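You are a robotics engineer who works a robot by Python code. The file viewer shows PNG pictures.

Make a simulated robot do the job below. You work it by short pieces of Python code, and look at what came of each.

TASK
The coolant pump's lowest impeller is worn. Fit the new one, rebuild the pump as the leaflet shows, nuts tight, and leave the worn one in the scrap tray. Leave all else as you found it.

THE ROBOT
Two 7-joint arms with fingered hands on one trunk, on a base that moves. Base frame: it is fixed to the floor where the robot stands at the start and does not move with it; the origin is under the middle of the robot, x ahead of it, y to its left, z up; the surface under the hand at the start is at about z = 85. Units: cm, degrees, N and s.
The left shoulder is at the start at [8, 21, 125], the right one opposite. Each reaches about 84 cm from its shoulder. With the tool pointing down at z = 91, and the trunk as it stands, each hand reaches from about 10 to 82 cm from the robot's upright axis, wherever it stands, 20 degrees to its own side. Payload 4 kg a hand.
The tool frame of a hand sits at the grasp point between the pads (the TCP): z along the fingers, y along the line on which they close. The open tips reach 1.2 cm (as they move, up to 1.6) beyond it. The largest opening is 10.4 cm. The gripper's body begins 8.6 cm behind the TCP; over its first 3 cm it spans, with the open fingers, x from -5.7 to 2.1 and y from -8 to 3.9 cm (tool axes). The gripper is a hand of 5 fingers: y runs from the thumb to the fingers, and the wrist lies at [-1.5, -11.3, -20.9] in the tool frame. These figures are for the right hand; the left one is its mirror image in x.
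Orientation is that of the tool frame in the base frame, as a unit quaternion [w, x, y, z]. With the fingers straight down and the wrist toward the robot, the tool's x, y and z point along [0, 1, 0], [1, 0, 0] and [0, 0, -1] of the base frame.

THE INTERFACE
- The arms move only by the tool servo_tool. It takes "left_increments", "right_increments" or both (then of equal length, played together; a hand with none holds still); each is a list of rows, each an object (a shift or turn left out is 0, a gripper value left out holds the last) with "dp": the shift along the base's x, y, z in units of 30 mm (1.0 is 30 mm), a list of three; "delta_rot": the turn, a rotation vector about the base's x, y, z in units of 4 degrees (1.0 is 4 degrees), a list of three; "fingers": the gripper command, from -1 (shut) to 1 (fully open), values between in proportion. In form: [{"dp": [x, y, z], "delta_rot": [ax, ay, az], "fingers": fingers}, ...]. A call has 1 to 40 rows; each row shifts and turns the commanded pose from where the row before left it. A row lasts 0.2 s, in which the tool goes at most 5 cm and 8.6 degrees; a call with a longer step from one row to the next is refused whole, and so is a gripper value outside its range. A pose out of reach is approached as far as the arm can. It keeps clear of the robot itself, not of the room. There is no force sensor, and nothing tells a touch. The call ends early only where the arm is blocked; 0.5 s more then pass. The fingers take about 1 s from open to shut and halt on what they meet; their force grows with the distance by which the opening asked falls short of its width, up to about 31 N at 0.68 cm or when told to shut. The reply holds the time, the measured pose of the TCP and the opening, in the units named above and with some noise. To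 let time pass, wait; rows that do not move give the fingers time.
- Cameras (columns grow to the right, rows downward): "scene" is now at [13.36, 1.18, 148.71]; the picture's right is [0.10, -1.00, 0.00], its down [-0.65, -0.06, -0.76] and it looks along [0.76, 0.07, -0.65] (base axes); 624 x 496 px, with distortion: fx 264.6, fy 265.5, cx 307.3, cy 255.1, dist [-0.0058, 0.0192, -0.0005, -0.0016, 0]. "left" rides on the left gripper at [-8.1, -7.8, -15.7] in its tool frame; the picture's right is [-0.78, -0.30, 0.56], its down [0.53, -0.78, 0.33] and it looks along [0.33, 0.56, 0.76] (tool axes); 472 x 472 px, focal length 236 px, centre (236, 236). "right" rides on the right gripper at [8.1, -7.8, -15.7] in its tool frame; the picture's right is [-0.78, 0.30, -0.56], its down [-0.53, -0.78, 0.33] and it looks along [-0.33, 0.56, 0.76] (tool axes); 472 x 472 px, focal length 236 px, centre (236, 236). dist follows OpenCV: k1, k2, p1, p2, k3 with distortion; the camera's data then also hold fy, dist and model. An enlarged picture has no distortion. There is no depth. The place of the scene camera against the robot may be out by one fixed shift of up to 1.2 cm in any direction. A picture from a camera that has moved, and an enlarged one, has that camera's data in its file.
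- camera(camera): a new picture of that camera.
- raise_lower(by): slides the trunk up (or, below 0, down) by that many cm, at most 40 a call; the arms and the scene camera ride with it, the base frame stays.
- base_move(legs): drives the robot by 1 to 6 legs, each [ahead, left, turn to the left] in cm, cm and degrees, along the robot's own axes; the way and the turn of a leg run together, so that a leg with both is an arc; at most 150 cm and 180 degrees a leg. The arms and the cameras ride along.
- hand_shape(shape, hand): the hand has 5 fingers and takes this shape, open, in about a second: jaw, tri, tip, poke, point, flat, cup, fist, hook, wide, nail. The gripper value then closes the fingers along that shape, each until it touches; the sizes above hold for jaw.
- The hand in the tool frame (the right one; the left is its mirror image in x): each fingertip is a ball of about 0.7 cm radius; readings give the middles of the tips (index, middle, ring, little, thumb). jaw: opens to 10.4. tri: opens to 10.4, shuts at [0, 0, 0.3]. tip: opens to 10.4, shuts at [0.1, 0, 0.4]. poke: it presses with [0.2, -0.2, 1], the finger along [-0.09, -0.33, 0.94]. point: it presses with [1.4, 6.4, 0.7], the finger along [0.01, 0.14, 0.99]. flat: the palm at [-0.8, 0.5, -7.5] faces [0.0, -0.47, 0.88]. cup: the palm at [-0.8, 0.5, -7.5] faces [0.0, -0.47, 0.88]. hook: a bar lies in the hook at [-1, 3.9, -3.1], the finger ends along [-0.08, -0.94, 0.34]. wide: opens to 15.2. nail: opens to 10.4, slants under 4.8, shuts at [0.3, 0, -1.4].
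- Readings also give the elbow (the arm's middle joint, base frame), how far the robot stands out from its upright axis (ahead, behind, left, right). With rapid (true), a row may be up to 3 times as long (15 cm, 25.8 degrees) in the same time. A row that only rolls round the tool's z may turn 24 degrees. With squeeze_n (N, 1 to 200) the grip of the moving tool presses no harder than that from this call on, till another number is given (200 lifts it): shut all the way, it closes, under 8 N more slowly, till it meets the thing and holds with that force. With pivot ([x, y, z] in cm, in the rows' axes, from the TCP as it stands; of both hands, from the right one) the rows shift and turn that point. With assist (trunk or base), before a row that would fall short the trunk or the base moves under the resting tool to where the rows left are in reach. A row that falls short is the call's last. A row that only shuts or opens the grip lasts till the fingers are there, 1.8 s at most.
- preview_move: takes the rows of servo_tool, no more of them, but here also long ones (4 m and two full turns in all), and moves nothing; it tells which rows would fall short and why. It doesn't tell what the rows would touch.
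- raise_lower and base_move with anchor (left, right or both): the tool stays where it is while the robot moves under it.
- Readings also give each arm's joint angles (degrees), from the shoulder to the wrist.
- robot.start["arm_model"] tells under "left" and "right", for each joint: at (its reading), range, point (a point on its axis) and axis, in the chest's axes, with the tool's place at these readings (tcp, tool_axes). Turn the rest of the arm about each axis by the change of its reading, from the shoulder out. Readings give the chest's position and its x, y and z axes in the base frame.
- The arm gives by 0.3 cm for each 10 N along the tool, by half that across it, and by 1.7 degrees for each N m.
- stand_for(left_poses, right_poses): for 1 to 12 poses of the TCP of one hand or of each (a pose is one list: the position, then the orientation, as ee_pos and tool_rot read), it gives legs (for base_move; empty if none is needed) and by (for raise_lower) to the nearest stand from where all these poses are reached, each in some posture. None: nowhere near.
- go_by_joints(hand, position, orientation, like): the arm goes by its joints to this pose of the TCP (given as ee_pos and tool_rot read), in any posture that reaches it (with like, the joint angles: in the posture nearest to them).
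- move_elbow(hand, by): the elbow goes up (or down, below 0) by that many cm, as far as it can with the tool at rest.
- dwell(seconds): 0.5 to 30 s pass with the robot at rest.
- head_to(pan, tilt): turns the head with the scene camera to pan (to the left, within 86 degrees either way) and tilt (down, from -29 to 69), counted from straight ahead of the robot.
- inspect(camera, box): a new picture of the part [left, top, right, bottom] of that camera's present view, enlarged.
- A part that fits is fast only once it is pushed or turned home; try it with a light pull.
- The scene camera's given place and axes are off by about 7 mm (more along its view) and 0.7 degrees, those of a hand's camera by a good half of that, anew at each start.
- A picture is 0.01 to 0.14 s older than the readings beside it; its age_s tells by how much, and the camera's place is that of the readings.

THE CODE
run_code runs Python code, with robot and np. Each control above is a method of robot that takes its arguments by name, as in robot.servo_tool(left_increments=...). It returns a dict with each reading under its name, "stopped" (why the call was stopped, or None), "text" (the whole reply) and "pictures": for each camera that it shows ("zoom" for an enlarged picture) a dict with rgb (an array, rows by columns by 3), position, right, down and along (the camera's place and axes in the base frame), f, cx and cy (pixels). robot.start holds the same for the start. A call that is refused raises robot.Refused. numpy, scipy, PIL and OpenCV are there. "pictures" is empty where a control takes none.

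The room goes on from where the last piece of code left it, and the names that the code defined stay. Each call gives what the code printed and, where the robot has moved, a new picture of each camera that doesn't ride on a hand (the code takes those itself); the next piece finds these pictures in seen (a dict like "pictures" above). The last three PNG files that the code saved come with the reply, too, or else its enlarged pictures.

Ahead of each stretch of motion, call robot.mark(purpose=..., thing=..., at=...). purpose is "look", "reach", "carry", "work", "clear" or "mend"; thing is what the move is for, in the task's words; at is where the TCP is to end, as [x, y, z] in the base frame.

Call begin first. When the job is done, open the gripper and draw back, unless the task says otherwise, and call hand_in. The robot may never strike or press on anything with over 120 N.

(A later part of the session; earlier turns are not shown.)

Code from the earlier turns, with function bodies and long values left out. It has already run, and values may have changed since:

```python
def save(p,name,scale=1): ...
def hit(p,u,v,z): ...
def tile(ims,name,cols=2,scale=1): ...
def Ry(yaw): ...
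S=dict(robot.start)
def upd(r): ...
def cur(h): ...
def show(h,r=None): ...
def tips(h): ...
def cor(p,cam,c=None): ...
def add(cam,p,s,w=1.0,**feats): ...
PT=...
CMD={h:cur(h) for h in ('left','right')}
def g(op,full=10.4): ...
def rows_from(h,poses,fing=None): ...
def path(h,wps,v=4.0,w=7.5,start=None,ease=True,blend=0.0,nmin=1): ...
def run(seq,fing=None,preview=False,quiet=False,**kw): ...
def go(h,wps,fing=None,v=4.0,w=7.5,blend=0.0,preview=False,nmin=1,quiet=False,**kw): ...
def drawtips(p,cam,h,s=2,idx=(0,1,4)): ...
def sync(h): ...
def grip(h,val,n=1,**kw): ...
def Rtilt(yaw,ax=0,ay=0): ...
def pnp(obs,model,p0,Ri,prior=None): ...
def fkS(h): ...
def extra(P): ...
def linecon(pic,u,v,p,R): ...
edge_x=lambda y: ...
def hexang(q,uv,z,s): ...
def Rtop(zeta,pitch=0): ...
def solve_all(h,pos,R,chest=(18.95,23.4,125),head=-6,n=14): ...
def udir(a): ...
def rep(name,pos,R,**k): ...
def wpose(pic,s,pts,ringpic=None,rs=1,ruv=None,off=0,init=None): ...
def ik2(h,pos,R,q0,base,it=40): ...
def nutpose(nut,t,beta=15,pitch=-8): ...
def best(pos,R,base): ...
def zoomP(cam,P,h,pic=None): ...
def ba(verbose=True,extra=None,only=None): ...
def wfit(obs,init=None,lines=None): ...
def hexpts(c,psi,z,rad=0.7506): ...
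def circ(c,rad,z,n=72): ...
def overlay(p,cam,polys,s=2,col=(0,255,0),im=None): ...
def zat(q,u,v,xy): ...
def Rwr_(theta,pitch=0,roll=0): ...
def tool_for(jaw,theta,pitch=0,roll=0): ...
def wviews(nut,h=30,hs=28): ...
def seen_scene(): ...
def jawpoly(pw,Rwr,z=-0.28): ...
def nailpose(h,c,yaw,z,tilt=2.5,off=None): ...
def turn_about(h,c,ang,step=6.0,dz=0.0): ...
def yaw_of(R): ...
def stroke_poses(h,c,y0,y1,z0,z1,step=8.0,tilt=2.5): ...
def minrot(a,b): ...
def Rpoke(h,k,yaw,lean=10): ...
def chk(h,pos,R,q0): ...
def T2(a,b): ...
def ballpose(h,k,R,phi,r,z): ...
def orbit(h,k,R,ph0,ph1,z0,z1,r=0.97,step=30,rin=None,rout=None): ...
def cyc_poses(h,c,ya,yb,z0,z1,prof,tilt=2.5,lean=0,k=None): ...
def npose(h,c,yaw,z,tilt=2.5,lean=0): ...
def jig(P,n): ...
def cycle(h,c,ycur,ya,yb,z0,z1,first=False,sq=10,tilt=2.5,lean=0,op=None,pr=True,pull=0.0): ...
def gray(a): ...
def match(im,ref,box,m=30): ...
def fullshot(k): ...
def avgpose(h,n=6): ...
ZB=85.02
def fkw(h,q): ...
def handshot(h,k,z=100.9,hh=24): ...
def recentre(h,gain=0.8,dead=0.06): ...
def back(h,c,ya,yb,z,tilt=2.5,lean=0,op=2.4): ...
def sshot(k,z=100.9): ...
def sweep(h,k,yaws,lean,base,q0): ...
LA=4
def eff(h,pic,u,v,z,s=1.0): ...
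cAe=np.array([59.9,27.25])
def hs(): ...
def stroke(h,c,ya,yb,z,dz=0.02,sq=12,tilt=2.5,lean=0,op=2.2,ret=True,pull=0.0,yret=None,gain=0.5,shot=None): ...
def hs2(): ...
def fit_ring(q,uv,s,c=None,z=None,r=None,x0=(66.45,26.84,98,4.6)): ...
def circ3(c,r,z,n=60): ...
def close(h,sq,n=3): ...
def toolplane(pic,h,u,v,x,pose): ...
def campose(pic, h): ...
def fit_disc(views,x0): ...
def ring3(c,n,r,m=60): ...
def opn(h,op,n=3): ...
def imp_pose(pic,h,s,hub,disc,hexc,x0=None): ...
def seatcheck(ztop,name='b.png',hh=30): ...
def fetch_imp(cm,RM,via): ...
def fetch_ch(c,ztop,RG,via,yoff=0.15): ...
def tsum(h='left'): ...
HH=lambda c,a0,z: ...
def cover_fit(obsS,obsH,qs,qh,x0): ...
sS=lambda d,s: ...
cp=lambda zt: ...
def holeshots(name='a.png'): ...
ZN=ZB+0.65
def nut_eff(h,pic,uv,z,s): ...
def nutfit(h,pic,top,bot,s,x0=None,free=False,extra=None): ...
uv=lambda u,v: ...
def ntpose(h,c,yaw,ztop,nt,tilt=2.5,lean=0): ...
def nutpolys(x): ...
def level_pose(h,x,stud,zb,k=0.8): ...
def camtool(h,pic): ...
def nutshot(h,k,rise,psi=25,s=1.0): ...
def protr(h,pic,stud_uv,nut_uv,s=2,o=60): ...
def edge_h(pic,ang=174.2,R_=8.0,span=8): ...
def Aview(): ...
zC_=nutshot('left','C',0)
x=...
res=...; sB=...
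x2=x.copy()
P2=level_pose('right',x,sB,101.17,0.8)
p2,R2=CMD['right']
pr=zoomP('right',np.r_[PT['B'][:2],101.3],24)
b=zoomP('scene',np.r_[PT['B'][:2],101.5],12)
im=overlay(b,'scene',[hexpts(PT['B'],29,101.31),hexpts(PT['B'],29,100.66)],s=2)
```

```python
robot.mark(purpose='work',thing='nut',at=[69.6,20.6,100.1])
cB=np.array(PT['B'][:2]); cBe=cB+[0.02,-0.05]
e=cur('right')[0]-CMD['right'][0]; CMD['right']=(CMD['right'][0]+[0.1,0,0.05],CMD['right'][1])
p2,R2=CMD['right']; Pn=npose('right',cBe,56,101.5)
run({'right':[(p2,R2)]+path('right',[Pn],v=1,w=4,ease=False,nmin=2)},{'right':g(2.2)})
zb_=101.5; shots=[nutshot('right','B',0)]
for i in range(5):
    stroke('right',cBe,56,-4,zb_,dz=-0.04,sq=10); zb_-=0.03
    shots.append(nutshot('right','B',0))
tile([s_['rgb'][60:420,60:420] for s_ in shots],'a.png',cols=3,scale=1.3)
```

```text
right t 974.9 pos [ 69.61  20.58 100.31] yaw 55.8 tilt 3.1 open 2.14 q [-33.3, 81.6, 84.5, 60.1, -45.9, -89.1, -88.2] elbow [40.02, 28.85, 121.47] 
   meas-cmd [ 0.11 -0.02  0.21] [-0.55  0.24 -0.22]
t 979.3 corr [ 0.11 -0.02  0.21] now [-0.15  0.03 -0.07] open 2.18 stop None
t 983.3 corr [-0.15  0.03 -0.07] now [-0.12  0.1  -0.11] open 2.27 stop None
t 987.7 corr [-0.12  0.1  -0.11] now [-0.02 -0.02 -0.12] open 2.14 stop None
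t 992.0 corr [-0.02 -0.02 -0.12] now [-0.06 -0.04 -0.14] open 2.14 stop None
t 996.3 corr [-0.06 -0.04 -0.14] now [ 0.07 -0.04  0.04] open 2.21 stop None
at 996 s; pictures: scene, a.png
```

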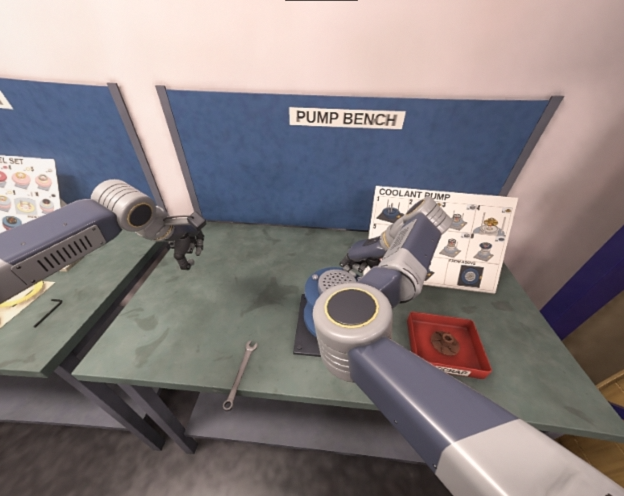

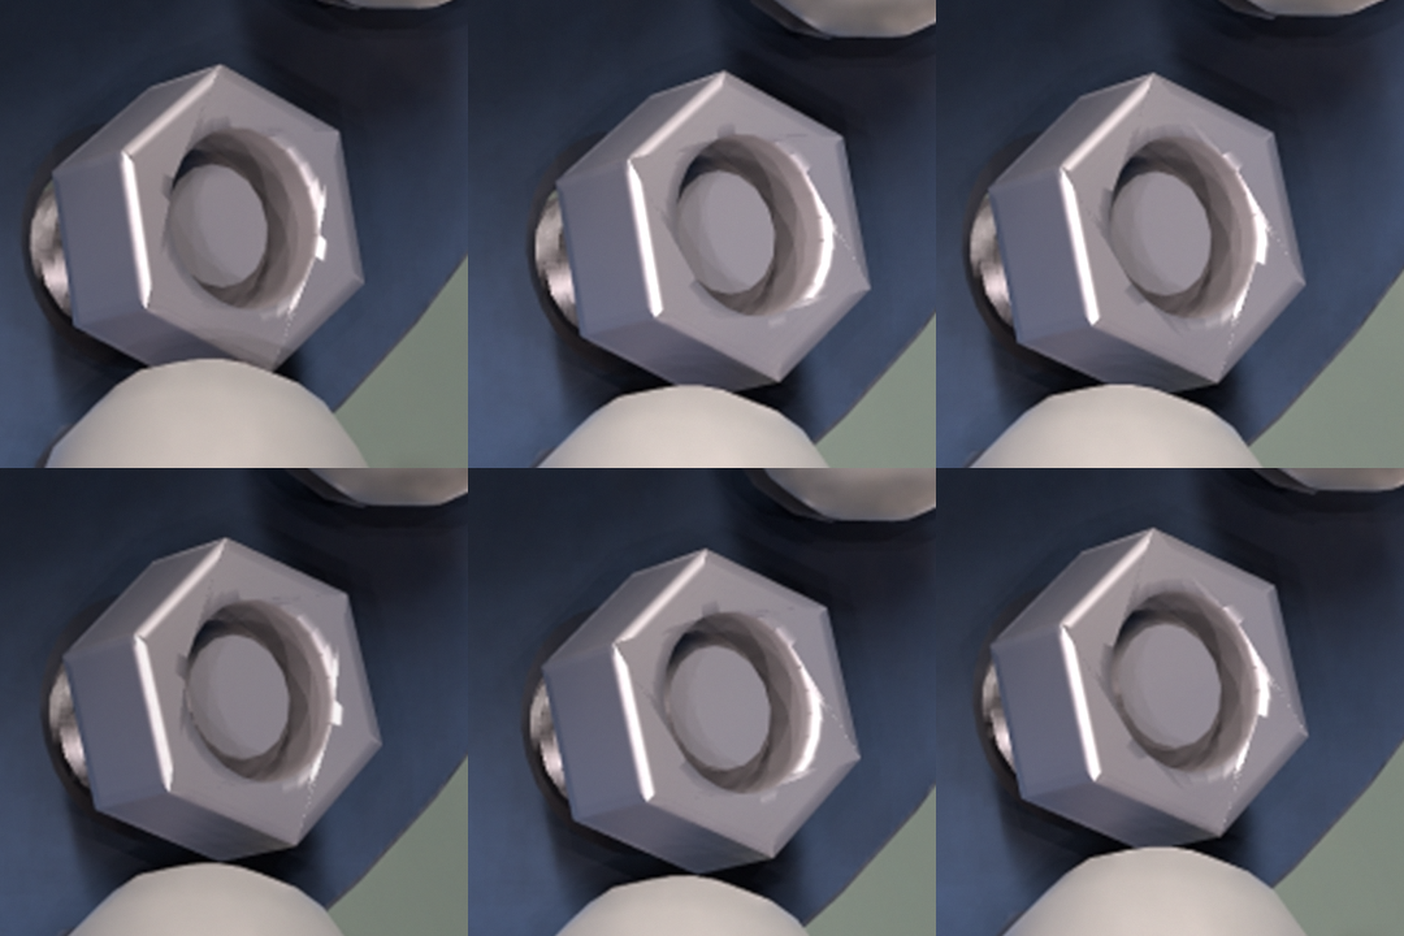

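```python
shots=[]
for i in range(16):
    stroke('right',cBe,56,-4,zb_,dz=-0.02,sq=12); zb_=max(zb_-0.02,101.22)
    shots.append(nutshot('right','B',0))
tile([s_['rgb'][60:420,60:420] for s_ in shots],'b.png',cols=6,scale=0.8)
tile([s_['rgb'][60:420,60:420] for s_ in shots[-2:]],'a.png',cols=2,scale=2)
```

```text
t 1000.1 corr [ 0.07 -0.04  0.04] now [ 0.03 -0.01  0.01] open 2.22 stop None
t 1004.4 corr [ 0.03 -0.01  0.01] now [-0.07  0.1   0.1 ] open 2.22 stop None
t 1008.7 corr [-0.07  0.1   0.1 ] now [-0.    0.02  0.14] open 2.22 stop None
t 1013.2 corr [-0.    0.02  0.14] now [ 0.03 -0.26  0.09] open 2.27 stop None
t 1017.6 corr [ 0.03 -0.26  0.09] now [-0.09 -0.02 -0.02] open 2.19 stop None
t 1022.0 corr [-0.09 -0.02 -0.02] now [ 0.27  0.   -0.05] open 2.15 stop None
t 1026.2 corr [ 0.27  0.   -0.05] now [-0.16  0.07  0.02] open 2.28 stop None
t 1031.2 corr [-0.16  0.07  0.02] now [-0.04  0.05  0.01] open 2.26 stop None
t 1035.6 corr [-0.04  0.05  0.01] now [ 0.07 -0.07  0.09] open 2.21 stop None
t 1039.5 corr [ 0.07 -0.07  0.09] now [-0.07 -0.06  0.11] open 2.26 stop None
t 1043.9 corr [-0.07 -0.06  0.11] now [ 0.1  -0.04 -0.02] open 2.19 stop None
t 1048.0 corr [ 0.1  -0.04 -0.02] now [-0.03 -0.1   0.03] open 2.19 stop None
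t 1052.3 corr [-0.03 -0.1   0.03] now [-0.04  0.06 -0.01] open 2.27 stop None
t 1056.5 corr [-0.04  0.06 -0.01] now [-0.01 -0.01  0.1 ] open 2.19 stop None
t 1061.0 corr [-0.01 -0.01  0.1 ] now [ 0.13 -0.16  0.07] open 2.29 stop None
t 1065.4 corr [ 0.13 -0.16  0.07] now [-0.09 -0.01 -0.04] open 2.27 stop None
at 1065 s; pictures: scene, b.png, a.png
```

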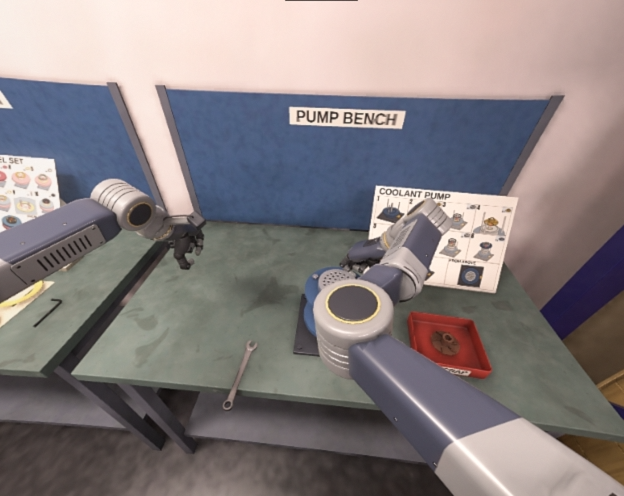

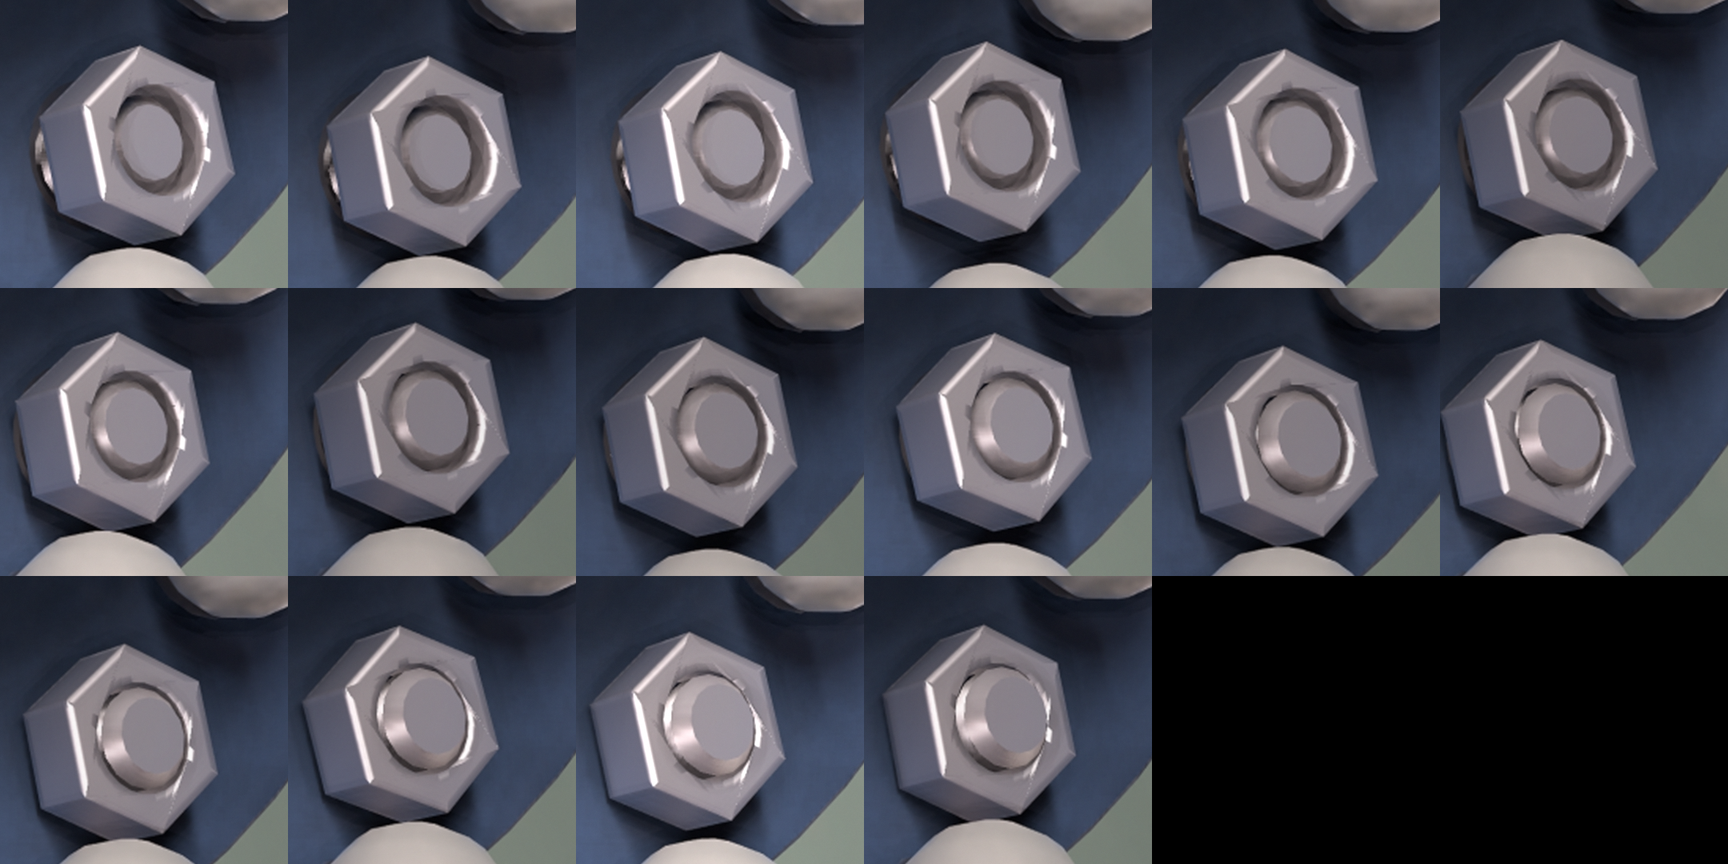

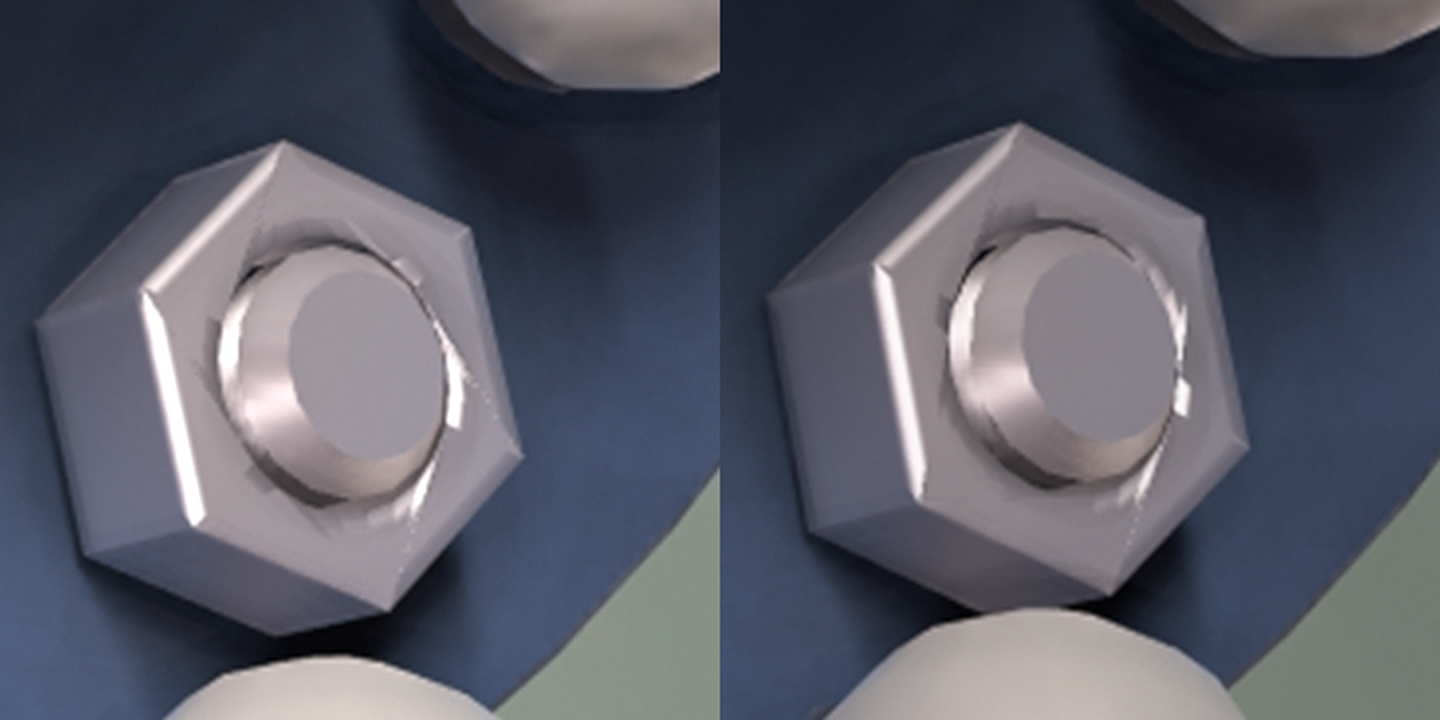

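```python
def protr2(h,pic,stud_uv,corners,s=2,o=60,ox=0):
    q=cor(pic,h); X=hit(q,(stud_uv[0]-ox)/s+o,stud_uv[1]/s+o,101.07)
    uv=[((u-ox)/s+o,v/s+o) for u,v in corners]; best=None
    for z in np.arange(100.6,101.4,0.002):
        c,psi,r=hexang(q,uv,z,1); d=np.linalg.norm(c-X[:2])
        if best is None or d<best[0]: best=(d,z,psi,r)
    print('protrusion %.3f psi %.1f r %.3f miss %.3f'%(101.07-best[1],best[2],best[3],best[0])); return 101.07-best[1],best[2]
protr2('right',shots[-1],(1099,346),[(1020,121),(1203,217),(1250,448),(1111,596),(917,502),(872,263)],ox=720)
protr2('right',shots[-2],(368,364),[(283,139),(470,226),(523,457),(389,611),(193,526),(140,291)])
save({'rgb':zC_['rgb'][60:420,60:420]},'b.png',2)
```

```text
protrusion 0.190 psi 31.4 r 0.753 miss 0.001
protrusion 0.182 psi 33.8 r 0.758 miss 0.001
at 1065 s; pictures: b.png
```

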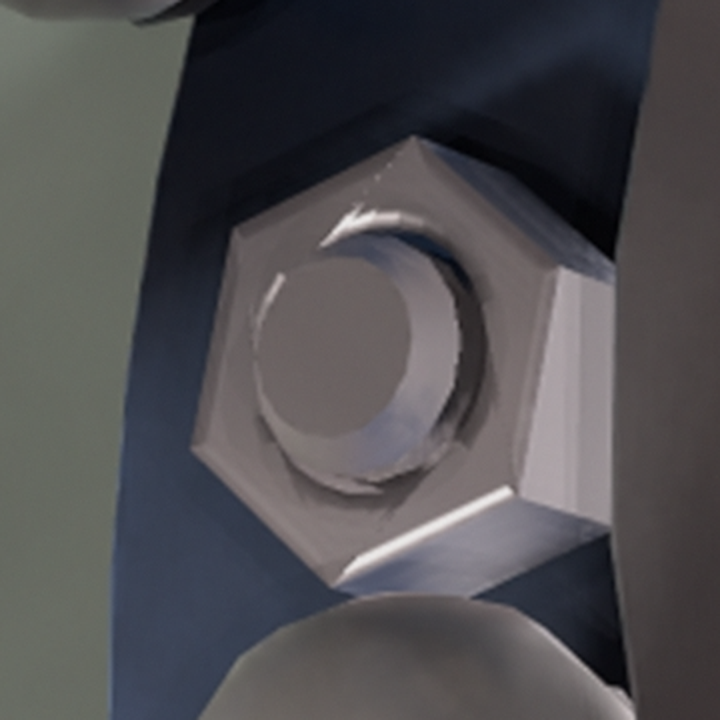

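```python
protr2('left',zC_,(334,346),[(415,135),(560,266),(519,494),(334,588),(191,447),(233,231)])
for i in range(2): stroke('right',cBe,56,-4,zb_,dz=-0.01,sq=12)
a=nutshot('right','B',0)
stroke('right',cBe,56,18,zb_,dz=0,sq=12,ret=False)
Pq=CMD['right']; run({'right':[Pq,Pq]},{'right':g(2.3)},quiet=True)
b=nutshot('right','B',0)
tile([s_['rgb'][60:420,60:420] for s_ in (a,b)],'a.png',cols=2,scale=2)
z_,m=Aview(); print(m); save(z_,'b.png',1.3)
```

```text
protrusion 0.240 psi 19.0 r 0.747 miss 0.000
t 1069.7 corr [-0.09 -0.01 -0.04] now [-0.07 -0.01 -0.01] open 2.34 stop None
t 1074.0 corr [-0.07 -0.01 -0.01] now [0.03 0.1  0.  ] open 2.26 stop None
t 1076.8 corr [0.03 0.1  0.  ] now [ 0.02 -0.06  0.04] open 0.64 stop None
(np.float64(100.28), np.float64(101.12), np.float64(0.84))
at 1079 s; pictures: scene, a.png, b.png
```

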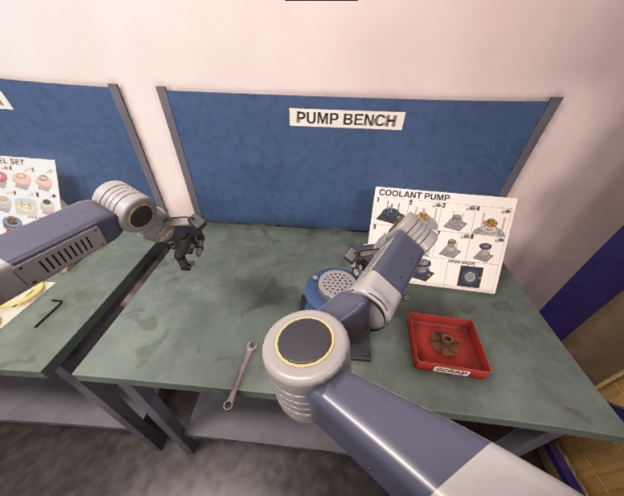

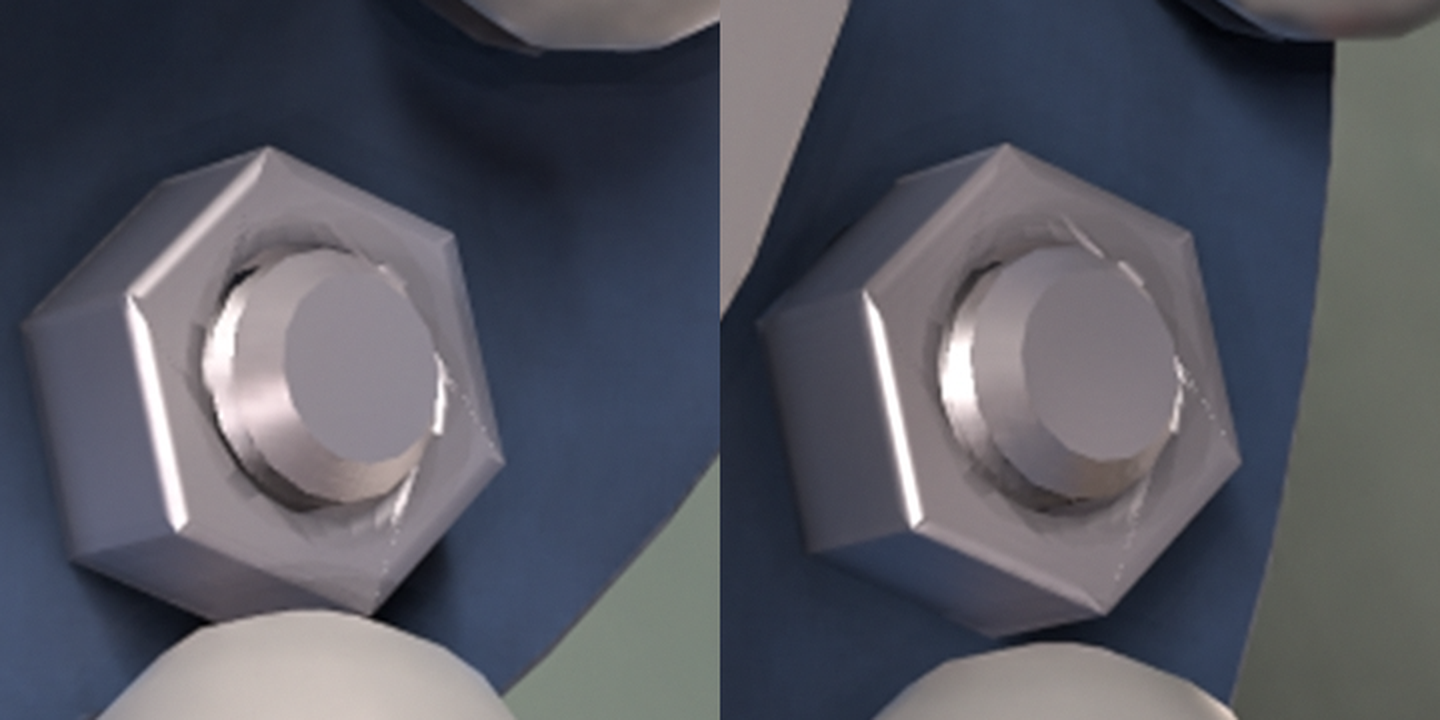

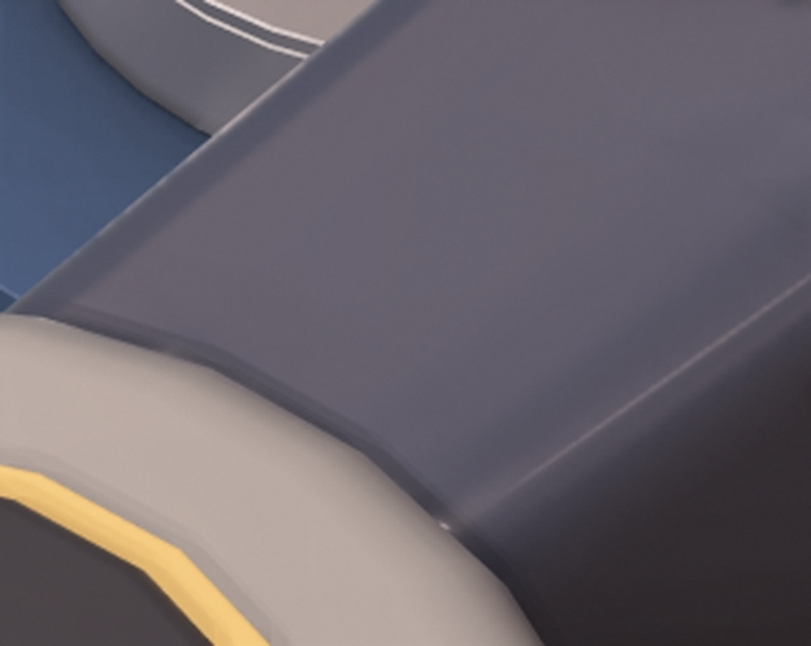

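```python
protr2('right',a,(361,367),[(268,146),(455,232),(504,461),(372,614),(175,532),(125,296)])
protr2('right',b,(1099,363),[(1007,142),(1191,231),(1240,461),(1106,613),(913,531),(860,292)],ox=720)
nA=np.array([76.69,2.28]); yA=14.4
robot.mark(purpose='reach',thing='nut',at=[*npose('right',nA,yA,ZB+0.9)[0].round(1)])
Ph=npose('right',nA,yA,ZB+3.2)
wp=[(Pq[0]+[0,0,3.5],Pq[1]),(np.array([74,9,102.]),Ph[1]),(Ph[0]+[0,0,6],Ph[1]),Ph]
go('right',wp,v=3.4,blend=0.7)
pr=zoomP('right',np.r_[nA,ZN+1],40)
im=overlay(pr,'right',[hexpts(nA,44.4,ZN)],s=2.2); save({'rgb':im},'b.png')
z_,m=Aview(); print(m); holeshots()
```

```text
protrusion 0.232 psi 33.6 r 0.749 miss 0.001
protrusion 0.244 psi 55.3 r 0.748 miss 0.004
right t 1081.4 pos [77.    1.89 86.8 ] yaw 14.4 tilt 3.0 open 2.3 q [-4.3, 71.4, 88.9, 28.8, -49.8, -52.8, -59.8] elbow [43.35, 14.64, 116.29] 
   meas-cmd [ 0.18 -0.04 -0.02] [-0.55  0.37 -0.01]
(np.float64(100.29), np.float64(100.99), np.float64(0.7))
at 1081 s; pictures: scene, b.png, a.png
```

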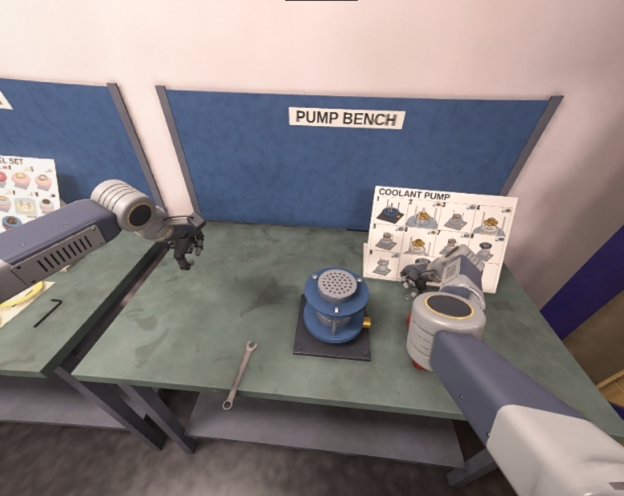

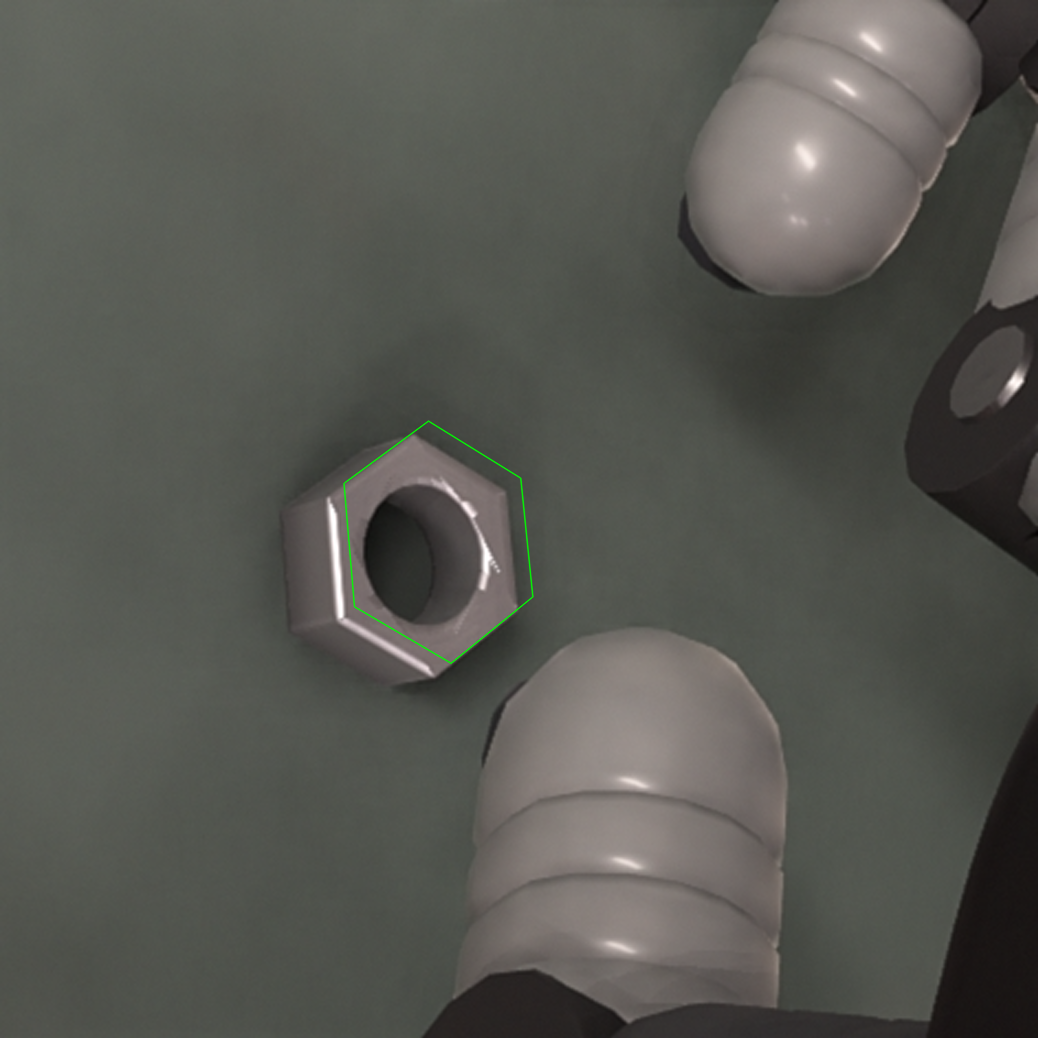

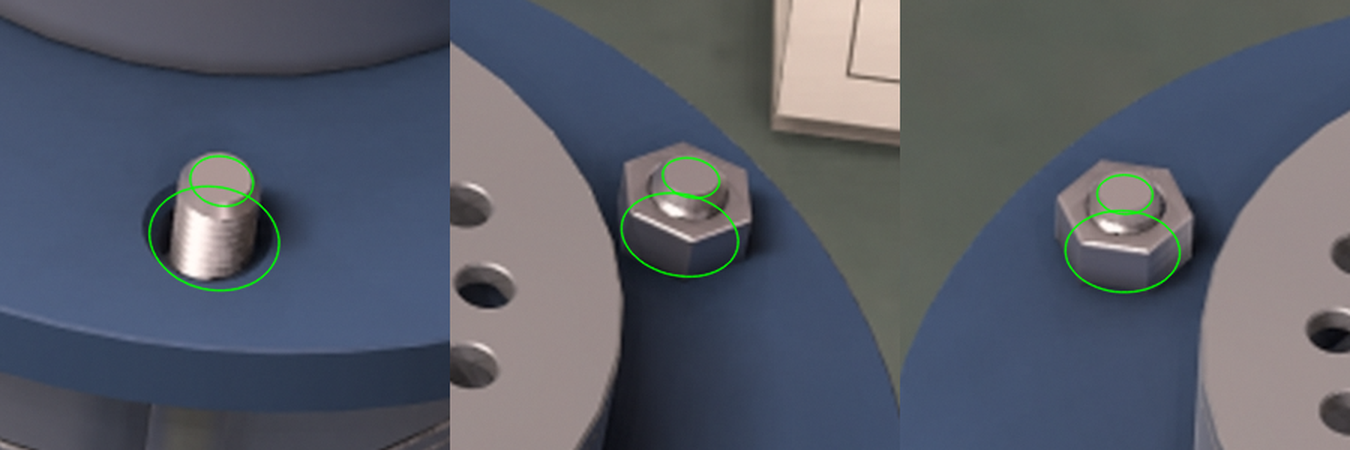

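```python
ce,psi=nut_eff('right',pr,[(414,434),(506,492),(518,610),(436,677),(338,621),(326,496)],ZN,2.2)
dz=ce[2]-ZN; yA=psi-30
ce=ce+0.1*Ry(yA)[:,0]
run({'right':[npose('right',ce,yA,ZB+dz+z) for z in (2.3,1.5,1.05,0.8)]})
close('right',6,3); print(S['right_opening'],S['right_fingertips'],cur('right')[0])
a=zoomP('right',np.r_[nA,ZN],24)
robot.mark(purpose='carry',thing='nut',at=[59.9,27.4,101])
p0,R0_=CMD['right']
run({'right':[(p0+[0,0,d],R0_) for d in (0.4,1.2,2.0)]}); print(S['right_opening'],S['right_fingertips'])
tp=tips('right')[[0,4]].mean(0)
pr=zoomP('right',tp+[0,0,-0.4],24)
tile([a,pr],'a.png',cols=2,scale=2)
P1=ntpose('right',cAe,-65.5,102.3,np.array([0.4,-0.15,-1.05]),lean=2)
wp=[(p0+[0,0,8],Rtilt(10,2.5)),(np.array([70,9,102.]),Rtilt(-22,2.5)),(P1[0]+[-0.3,-6,3.0],Rtilt(-58,2.5)),(P1[0]+[0,0,2.4],P1[1]),P1]
ps=path('right',wp,v=3.4,w=7.5,blend=0.7)
ps2=ps+[npose('right',cAe,y_,101.4,lean=LA) for y_ in np.arange(-65.5,-126,-7.5)]
r=run({'right':ps2},preview=True); print(r['text'][600:1500])
```

```text
seen [76.55  2.31] 44.4 0.752 in cmd frame [76.38  2.36 85.69]
right t 1082.6 pos [76.6   1.93 84.38] yaw 14.3 tilt 2.9 open 2.33 q [-3.3, 69.1, 88.8, 26.4, -48.7, -50.1, -60.2] elbow [42.88, 14.11, 114.92] 
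   meas-cmd [ 0.12 -0.18 -0.06] [-0.53  0.21 -0.04]
0.7 [[0.35, 1.08, -1.25], [-0.74, -0.36, -5.64], [-2.41, -0.76, -6.32], [-3.61, -0.65, -6.9], [0.26, -1.42, -1.44]] [76.7   1.95 84.5 ]
right t 1085.6 pos [76.54  2.03 86.46] yaw 14.2 tilt 2.9 open 0.65 q [-5.3, 70.7, 88.4, 30.5, -48.1, -53.1, -60.7] elbow [43.19, 15.05, 115.79] 
   meas-cmd [ 0.06 -0.08  0.02] [-0.46  0.3  -0.13]
0.65 [[0.35, 0.91, -1.3], [-0.81, -0.15, -5.96], [-2.55, -0.52, -6.5], [-3.75, -0.42, -7.13], [0.33, -1.43, -1.37]]
24 rows: every row is in reach
right fingertips at the last pose, as now bent (base frame): [[59.4, 26.3, 101.3], [58.7, 27.9, 105.8], [57.5, 29.2, 106.3], [56.5, 29.9, 106.8], [60.7, 28.3, 101.5]]
at 1086 s; pictures: scene, a.png
```

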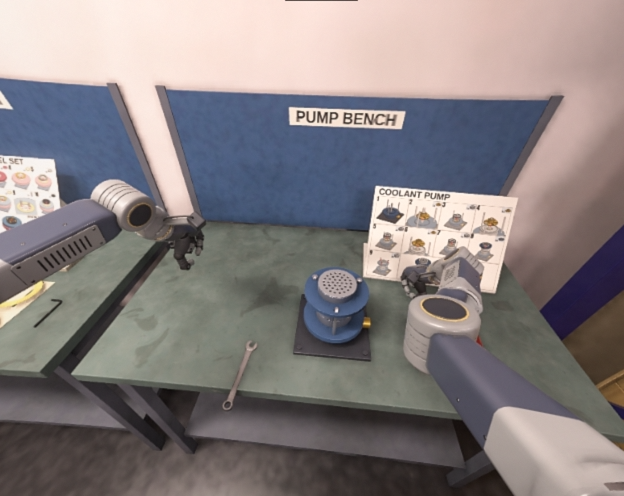

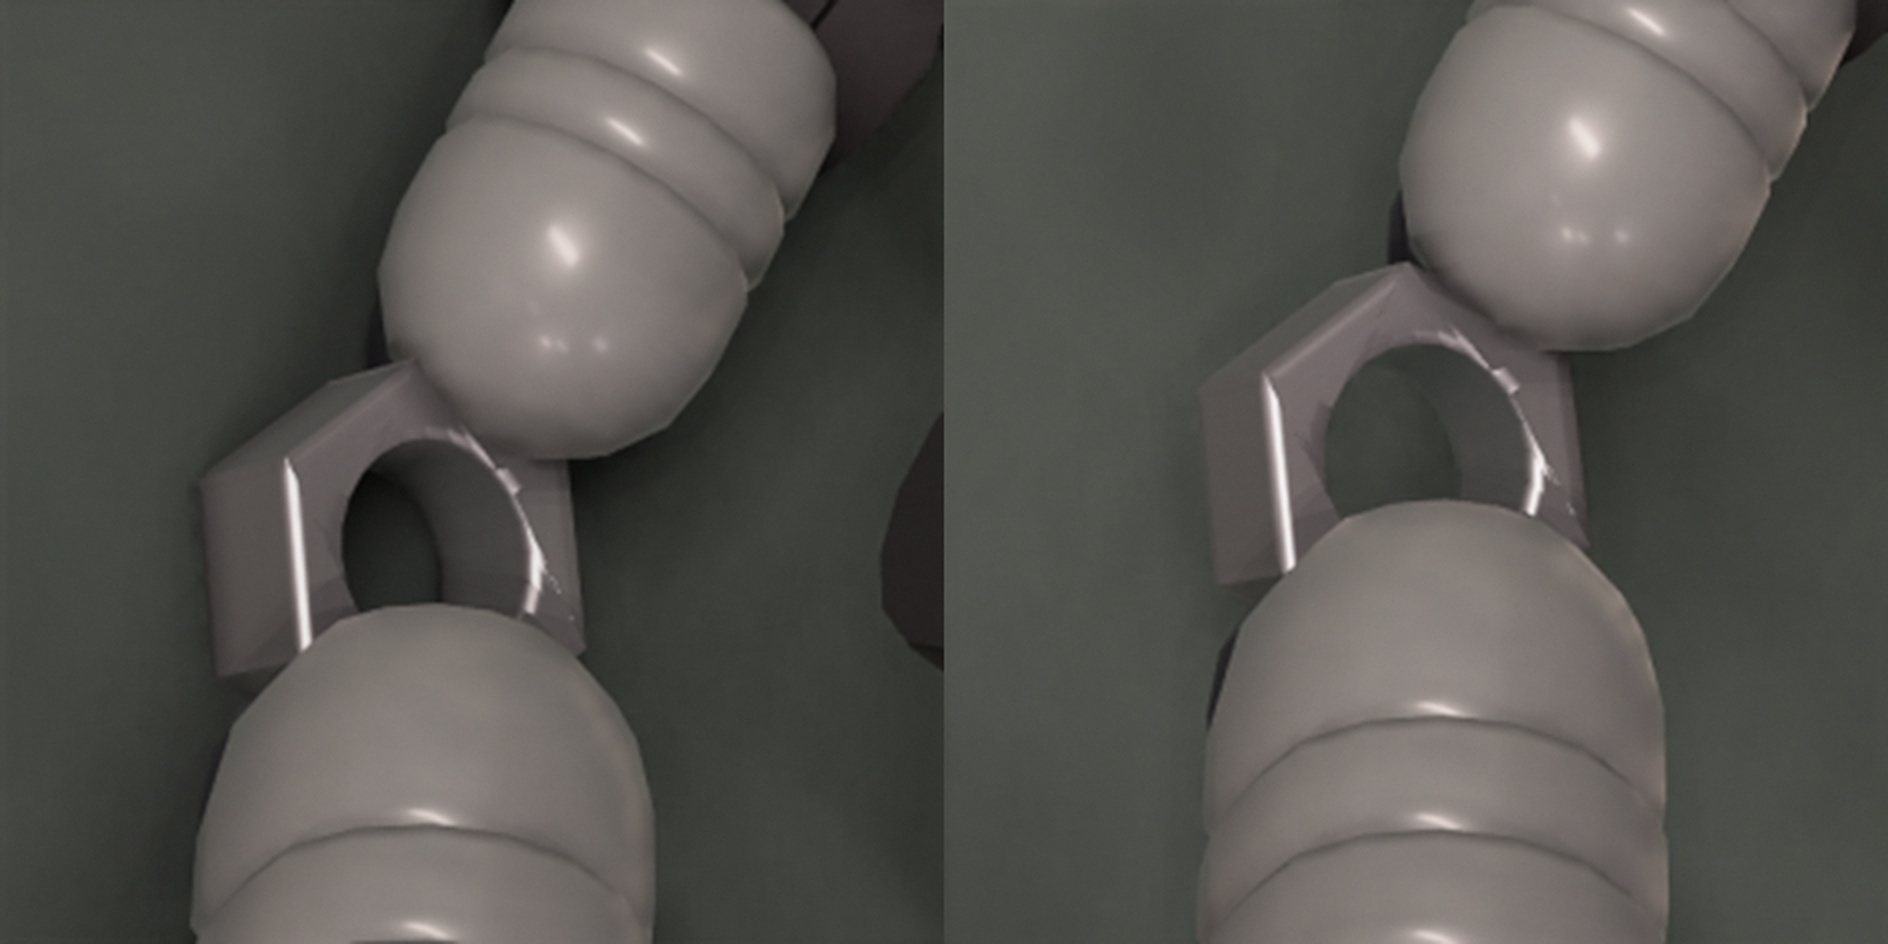

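```python
run({'right':ps})
print(S['right_opening'],S['right_fingertips'])
pr=zoomP('right',np.r_[PT['A'][:2],101.5],24); b=zoomP('scene',np.r_[PT['A'][:2],101.5],12)
im=overlay(pr,'right',[circ3(PT['A'],0.28,101.07),circ3(PT['A'],0.4,100.2),hexpts(PT['A'],24.5,102.3)],s=2); save({'rgb':im},'a.png')
im=overlay(b,'scene',[circ3(PT['A'],0.3,101.07),hexpts(PT['A'],24.5,102.3)],s=2); save({'rgb':im},'b.png')
```

```text
right t 1089.1 pos [ 59.74  26.72 101.23] yaw -65.4 tilt 3.3 open 0.69 q [-73.0, 74.3, 76.7, 77.8, -99.8, -79.3, 59.2] elbow [23.96, 40.65, 117.17] 
   meas-cmd [ 0.13 -0.29 -0.  ] [0.16 0.32 0.15]
0.69 [[0.35, 0.91, -1.3], [-0.81, -0.15, -5.96], [-2.46, -0.41, -6.49], [-3.75, -0.42, -7.13], [0.14, -1.35, -1.55]]
at 1089 s; pictures: scene, a.png, b.png
```

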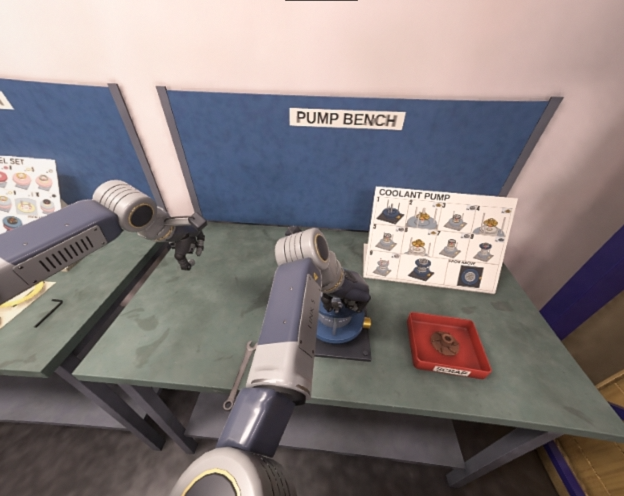

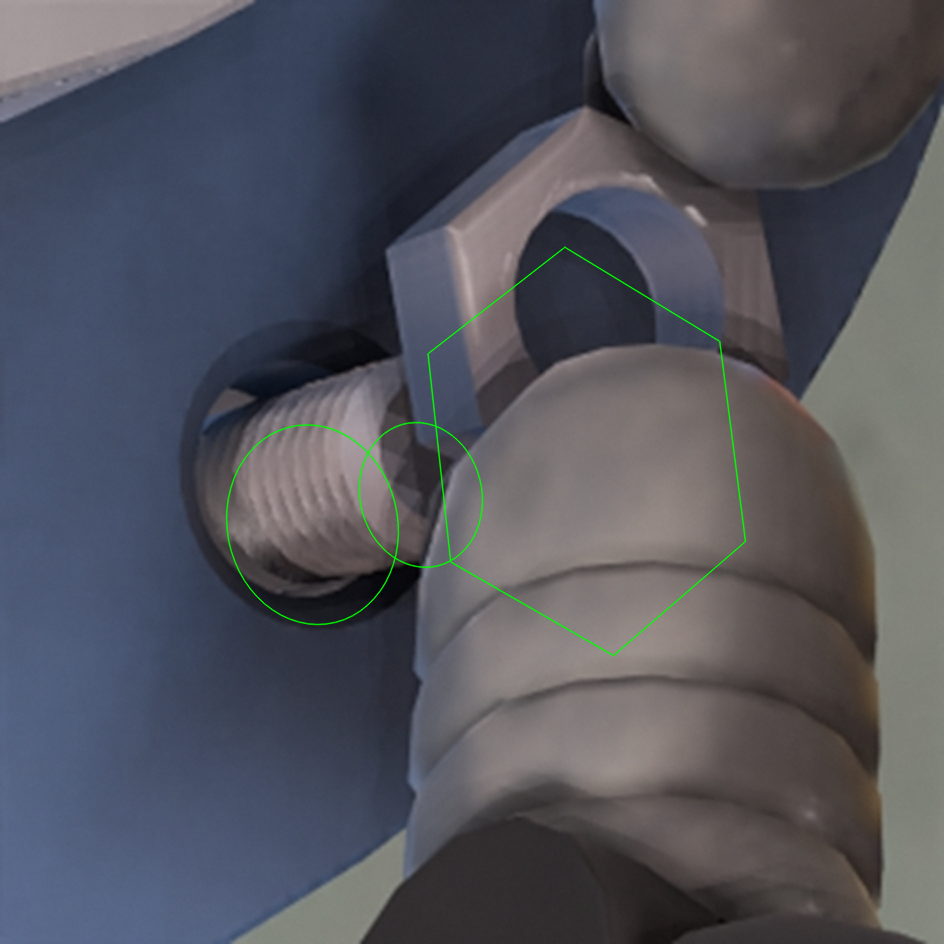

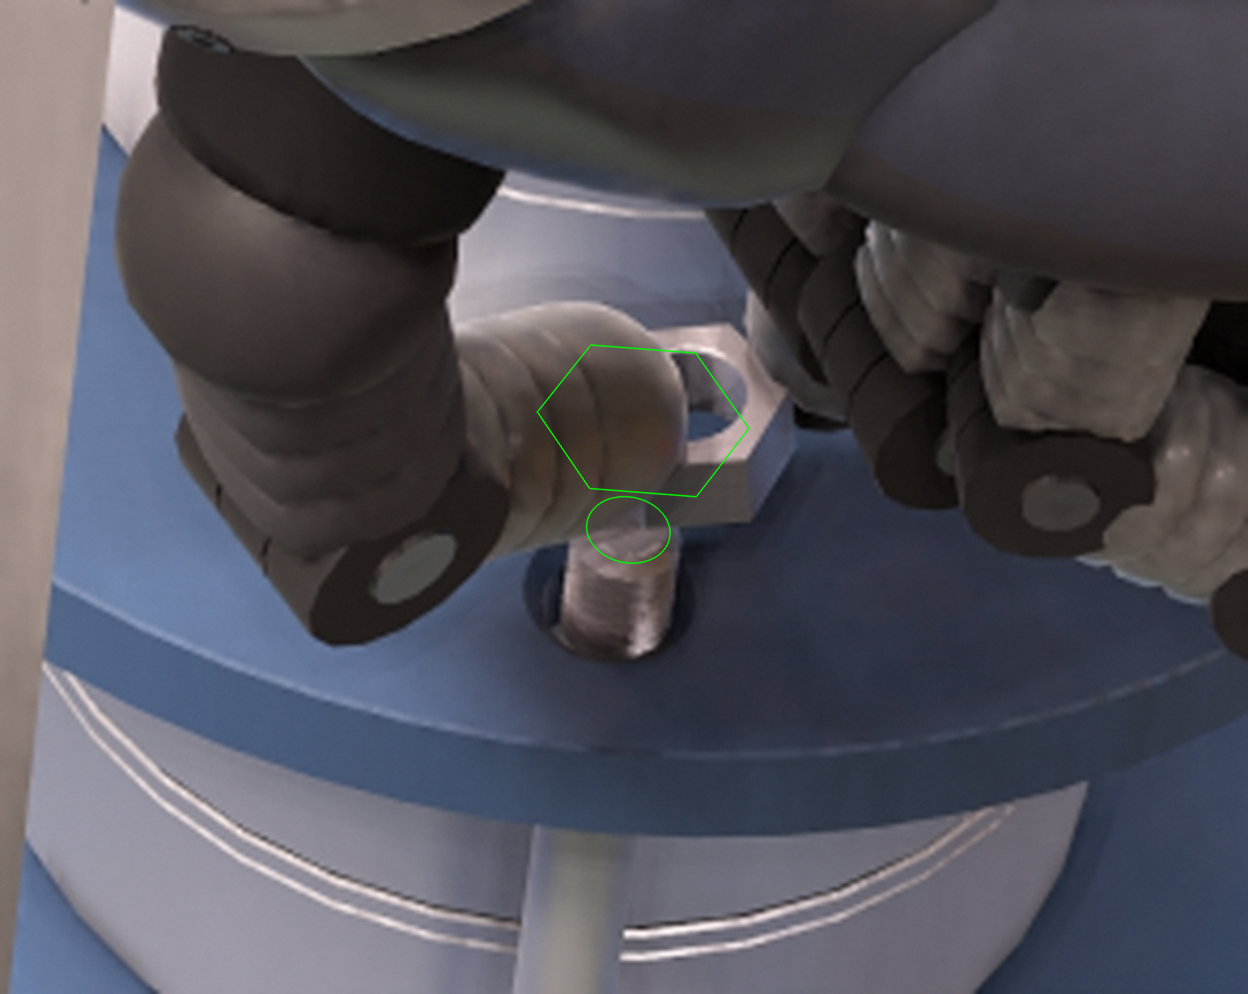

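```python
(sA,_,_),res=fit_ring(cor(pr,'right'),[(338,450),(348,400),(385,362),(350,515),(385,555),(420,562)],2,z=100.95,r=0.4,x0=(59.9,27.3,0,0)); print(sA,res)
dA=np.r_[sA-np.array(PT['A'][:2]),0]
qs=cor(b,'scene'); qs['position']=qs['position']+dA   # into the frame of the arm's readings
x=nutfit('right',pr,{0:(588,106),1:(447,225)},{0:(522,131),1:(386,250),2:(419,440)},2,np.r_[sA,102.3,-35],free=True,extra=[(qs,2,{0:(729,323),-1:(788,393),-2:(748,459)},{-2:(750,521),-1:(793,452)})])
im=overlay(pr,'right',nutpolys(x),s=2); im=overlay(pr,'right',[circ3(sA,0.4,z) for z in (100.95,100.2)]+[circ3(sA,0.28,101.07)],s=2,im=im,col=(255,0,0)); save({'rgb':im},'a.png')
x2=x.copy(); x2[:3]-=dA
im=overlay(b,'scene',nutpolys(x2),s=2); save({'rgb':im[280:680,500:860]},'b.png',2.2)
```

```text
[59.95 27.35] [-0.02  0.    0.01  0.    0.02 -0.  ]
nut top [ 60.19  27.02 102.3 ] psi -31.8 tilt [-7.4  3.1] rms 0.86 tool [ 0.56 -0.13 -1.04]
at 1089 s; pictures: a.png, b.png
```

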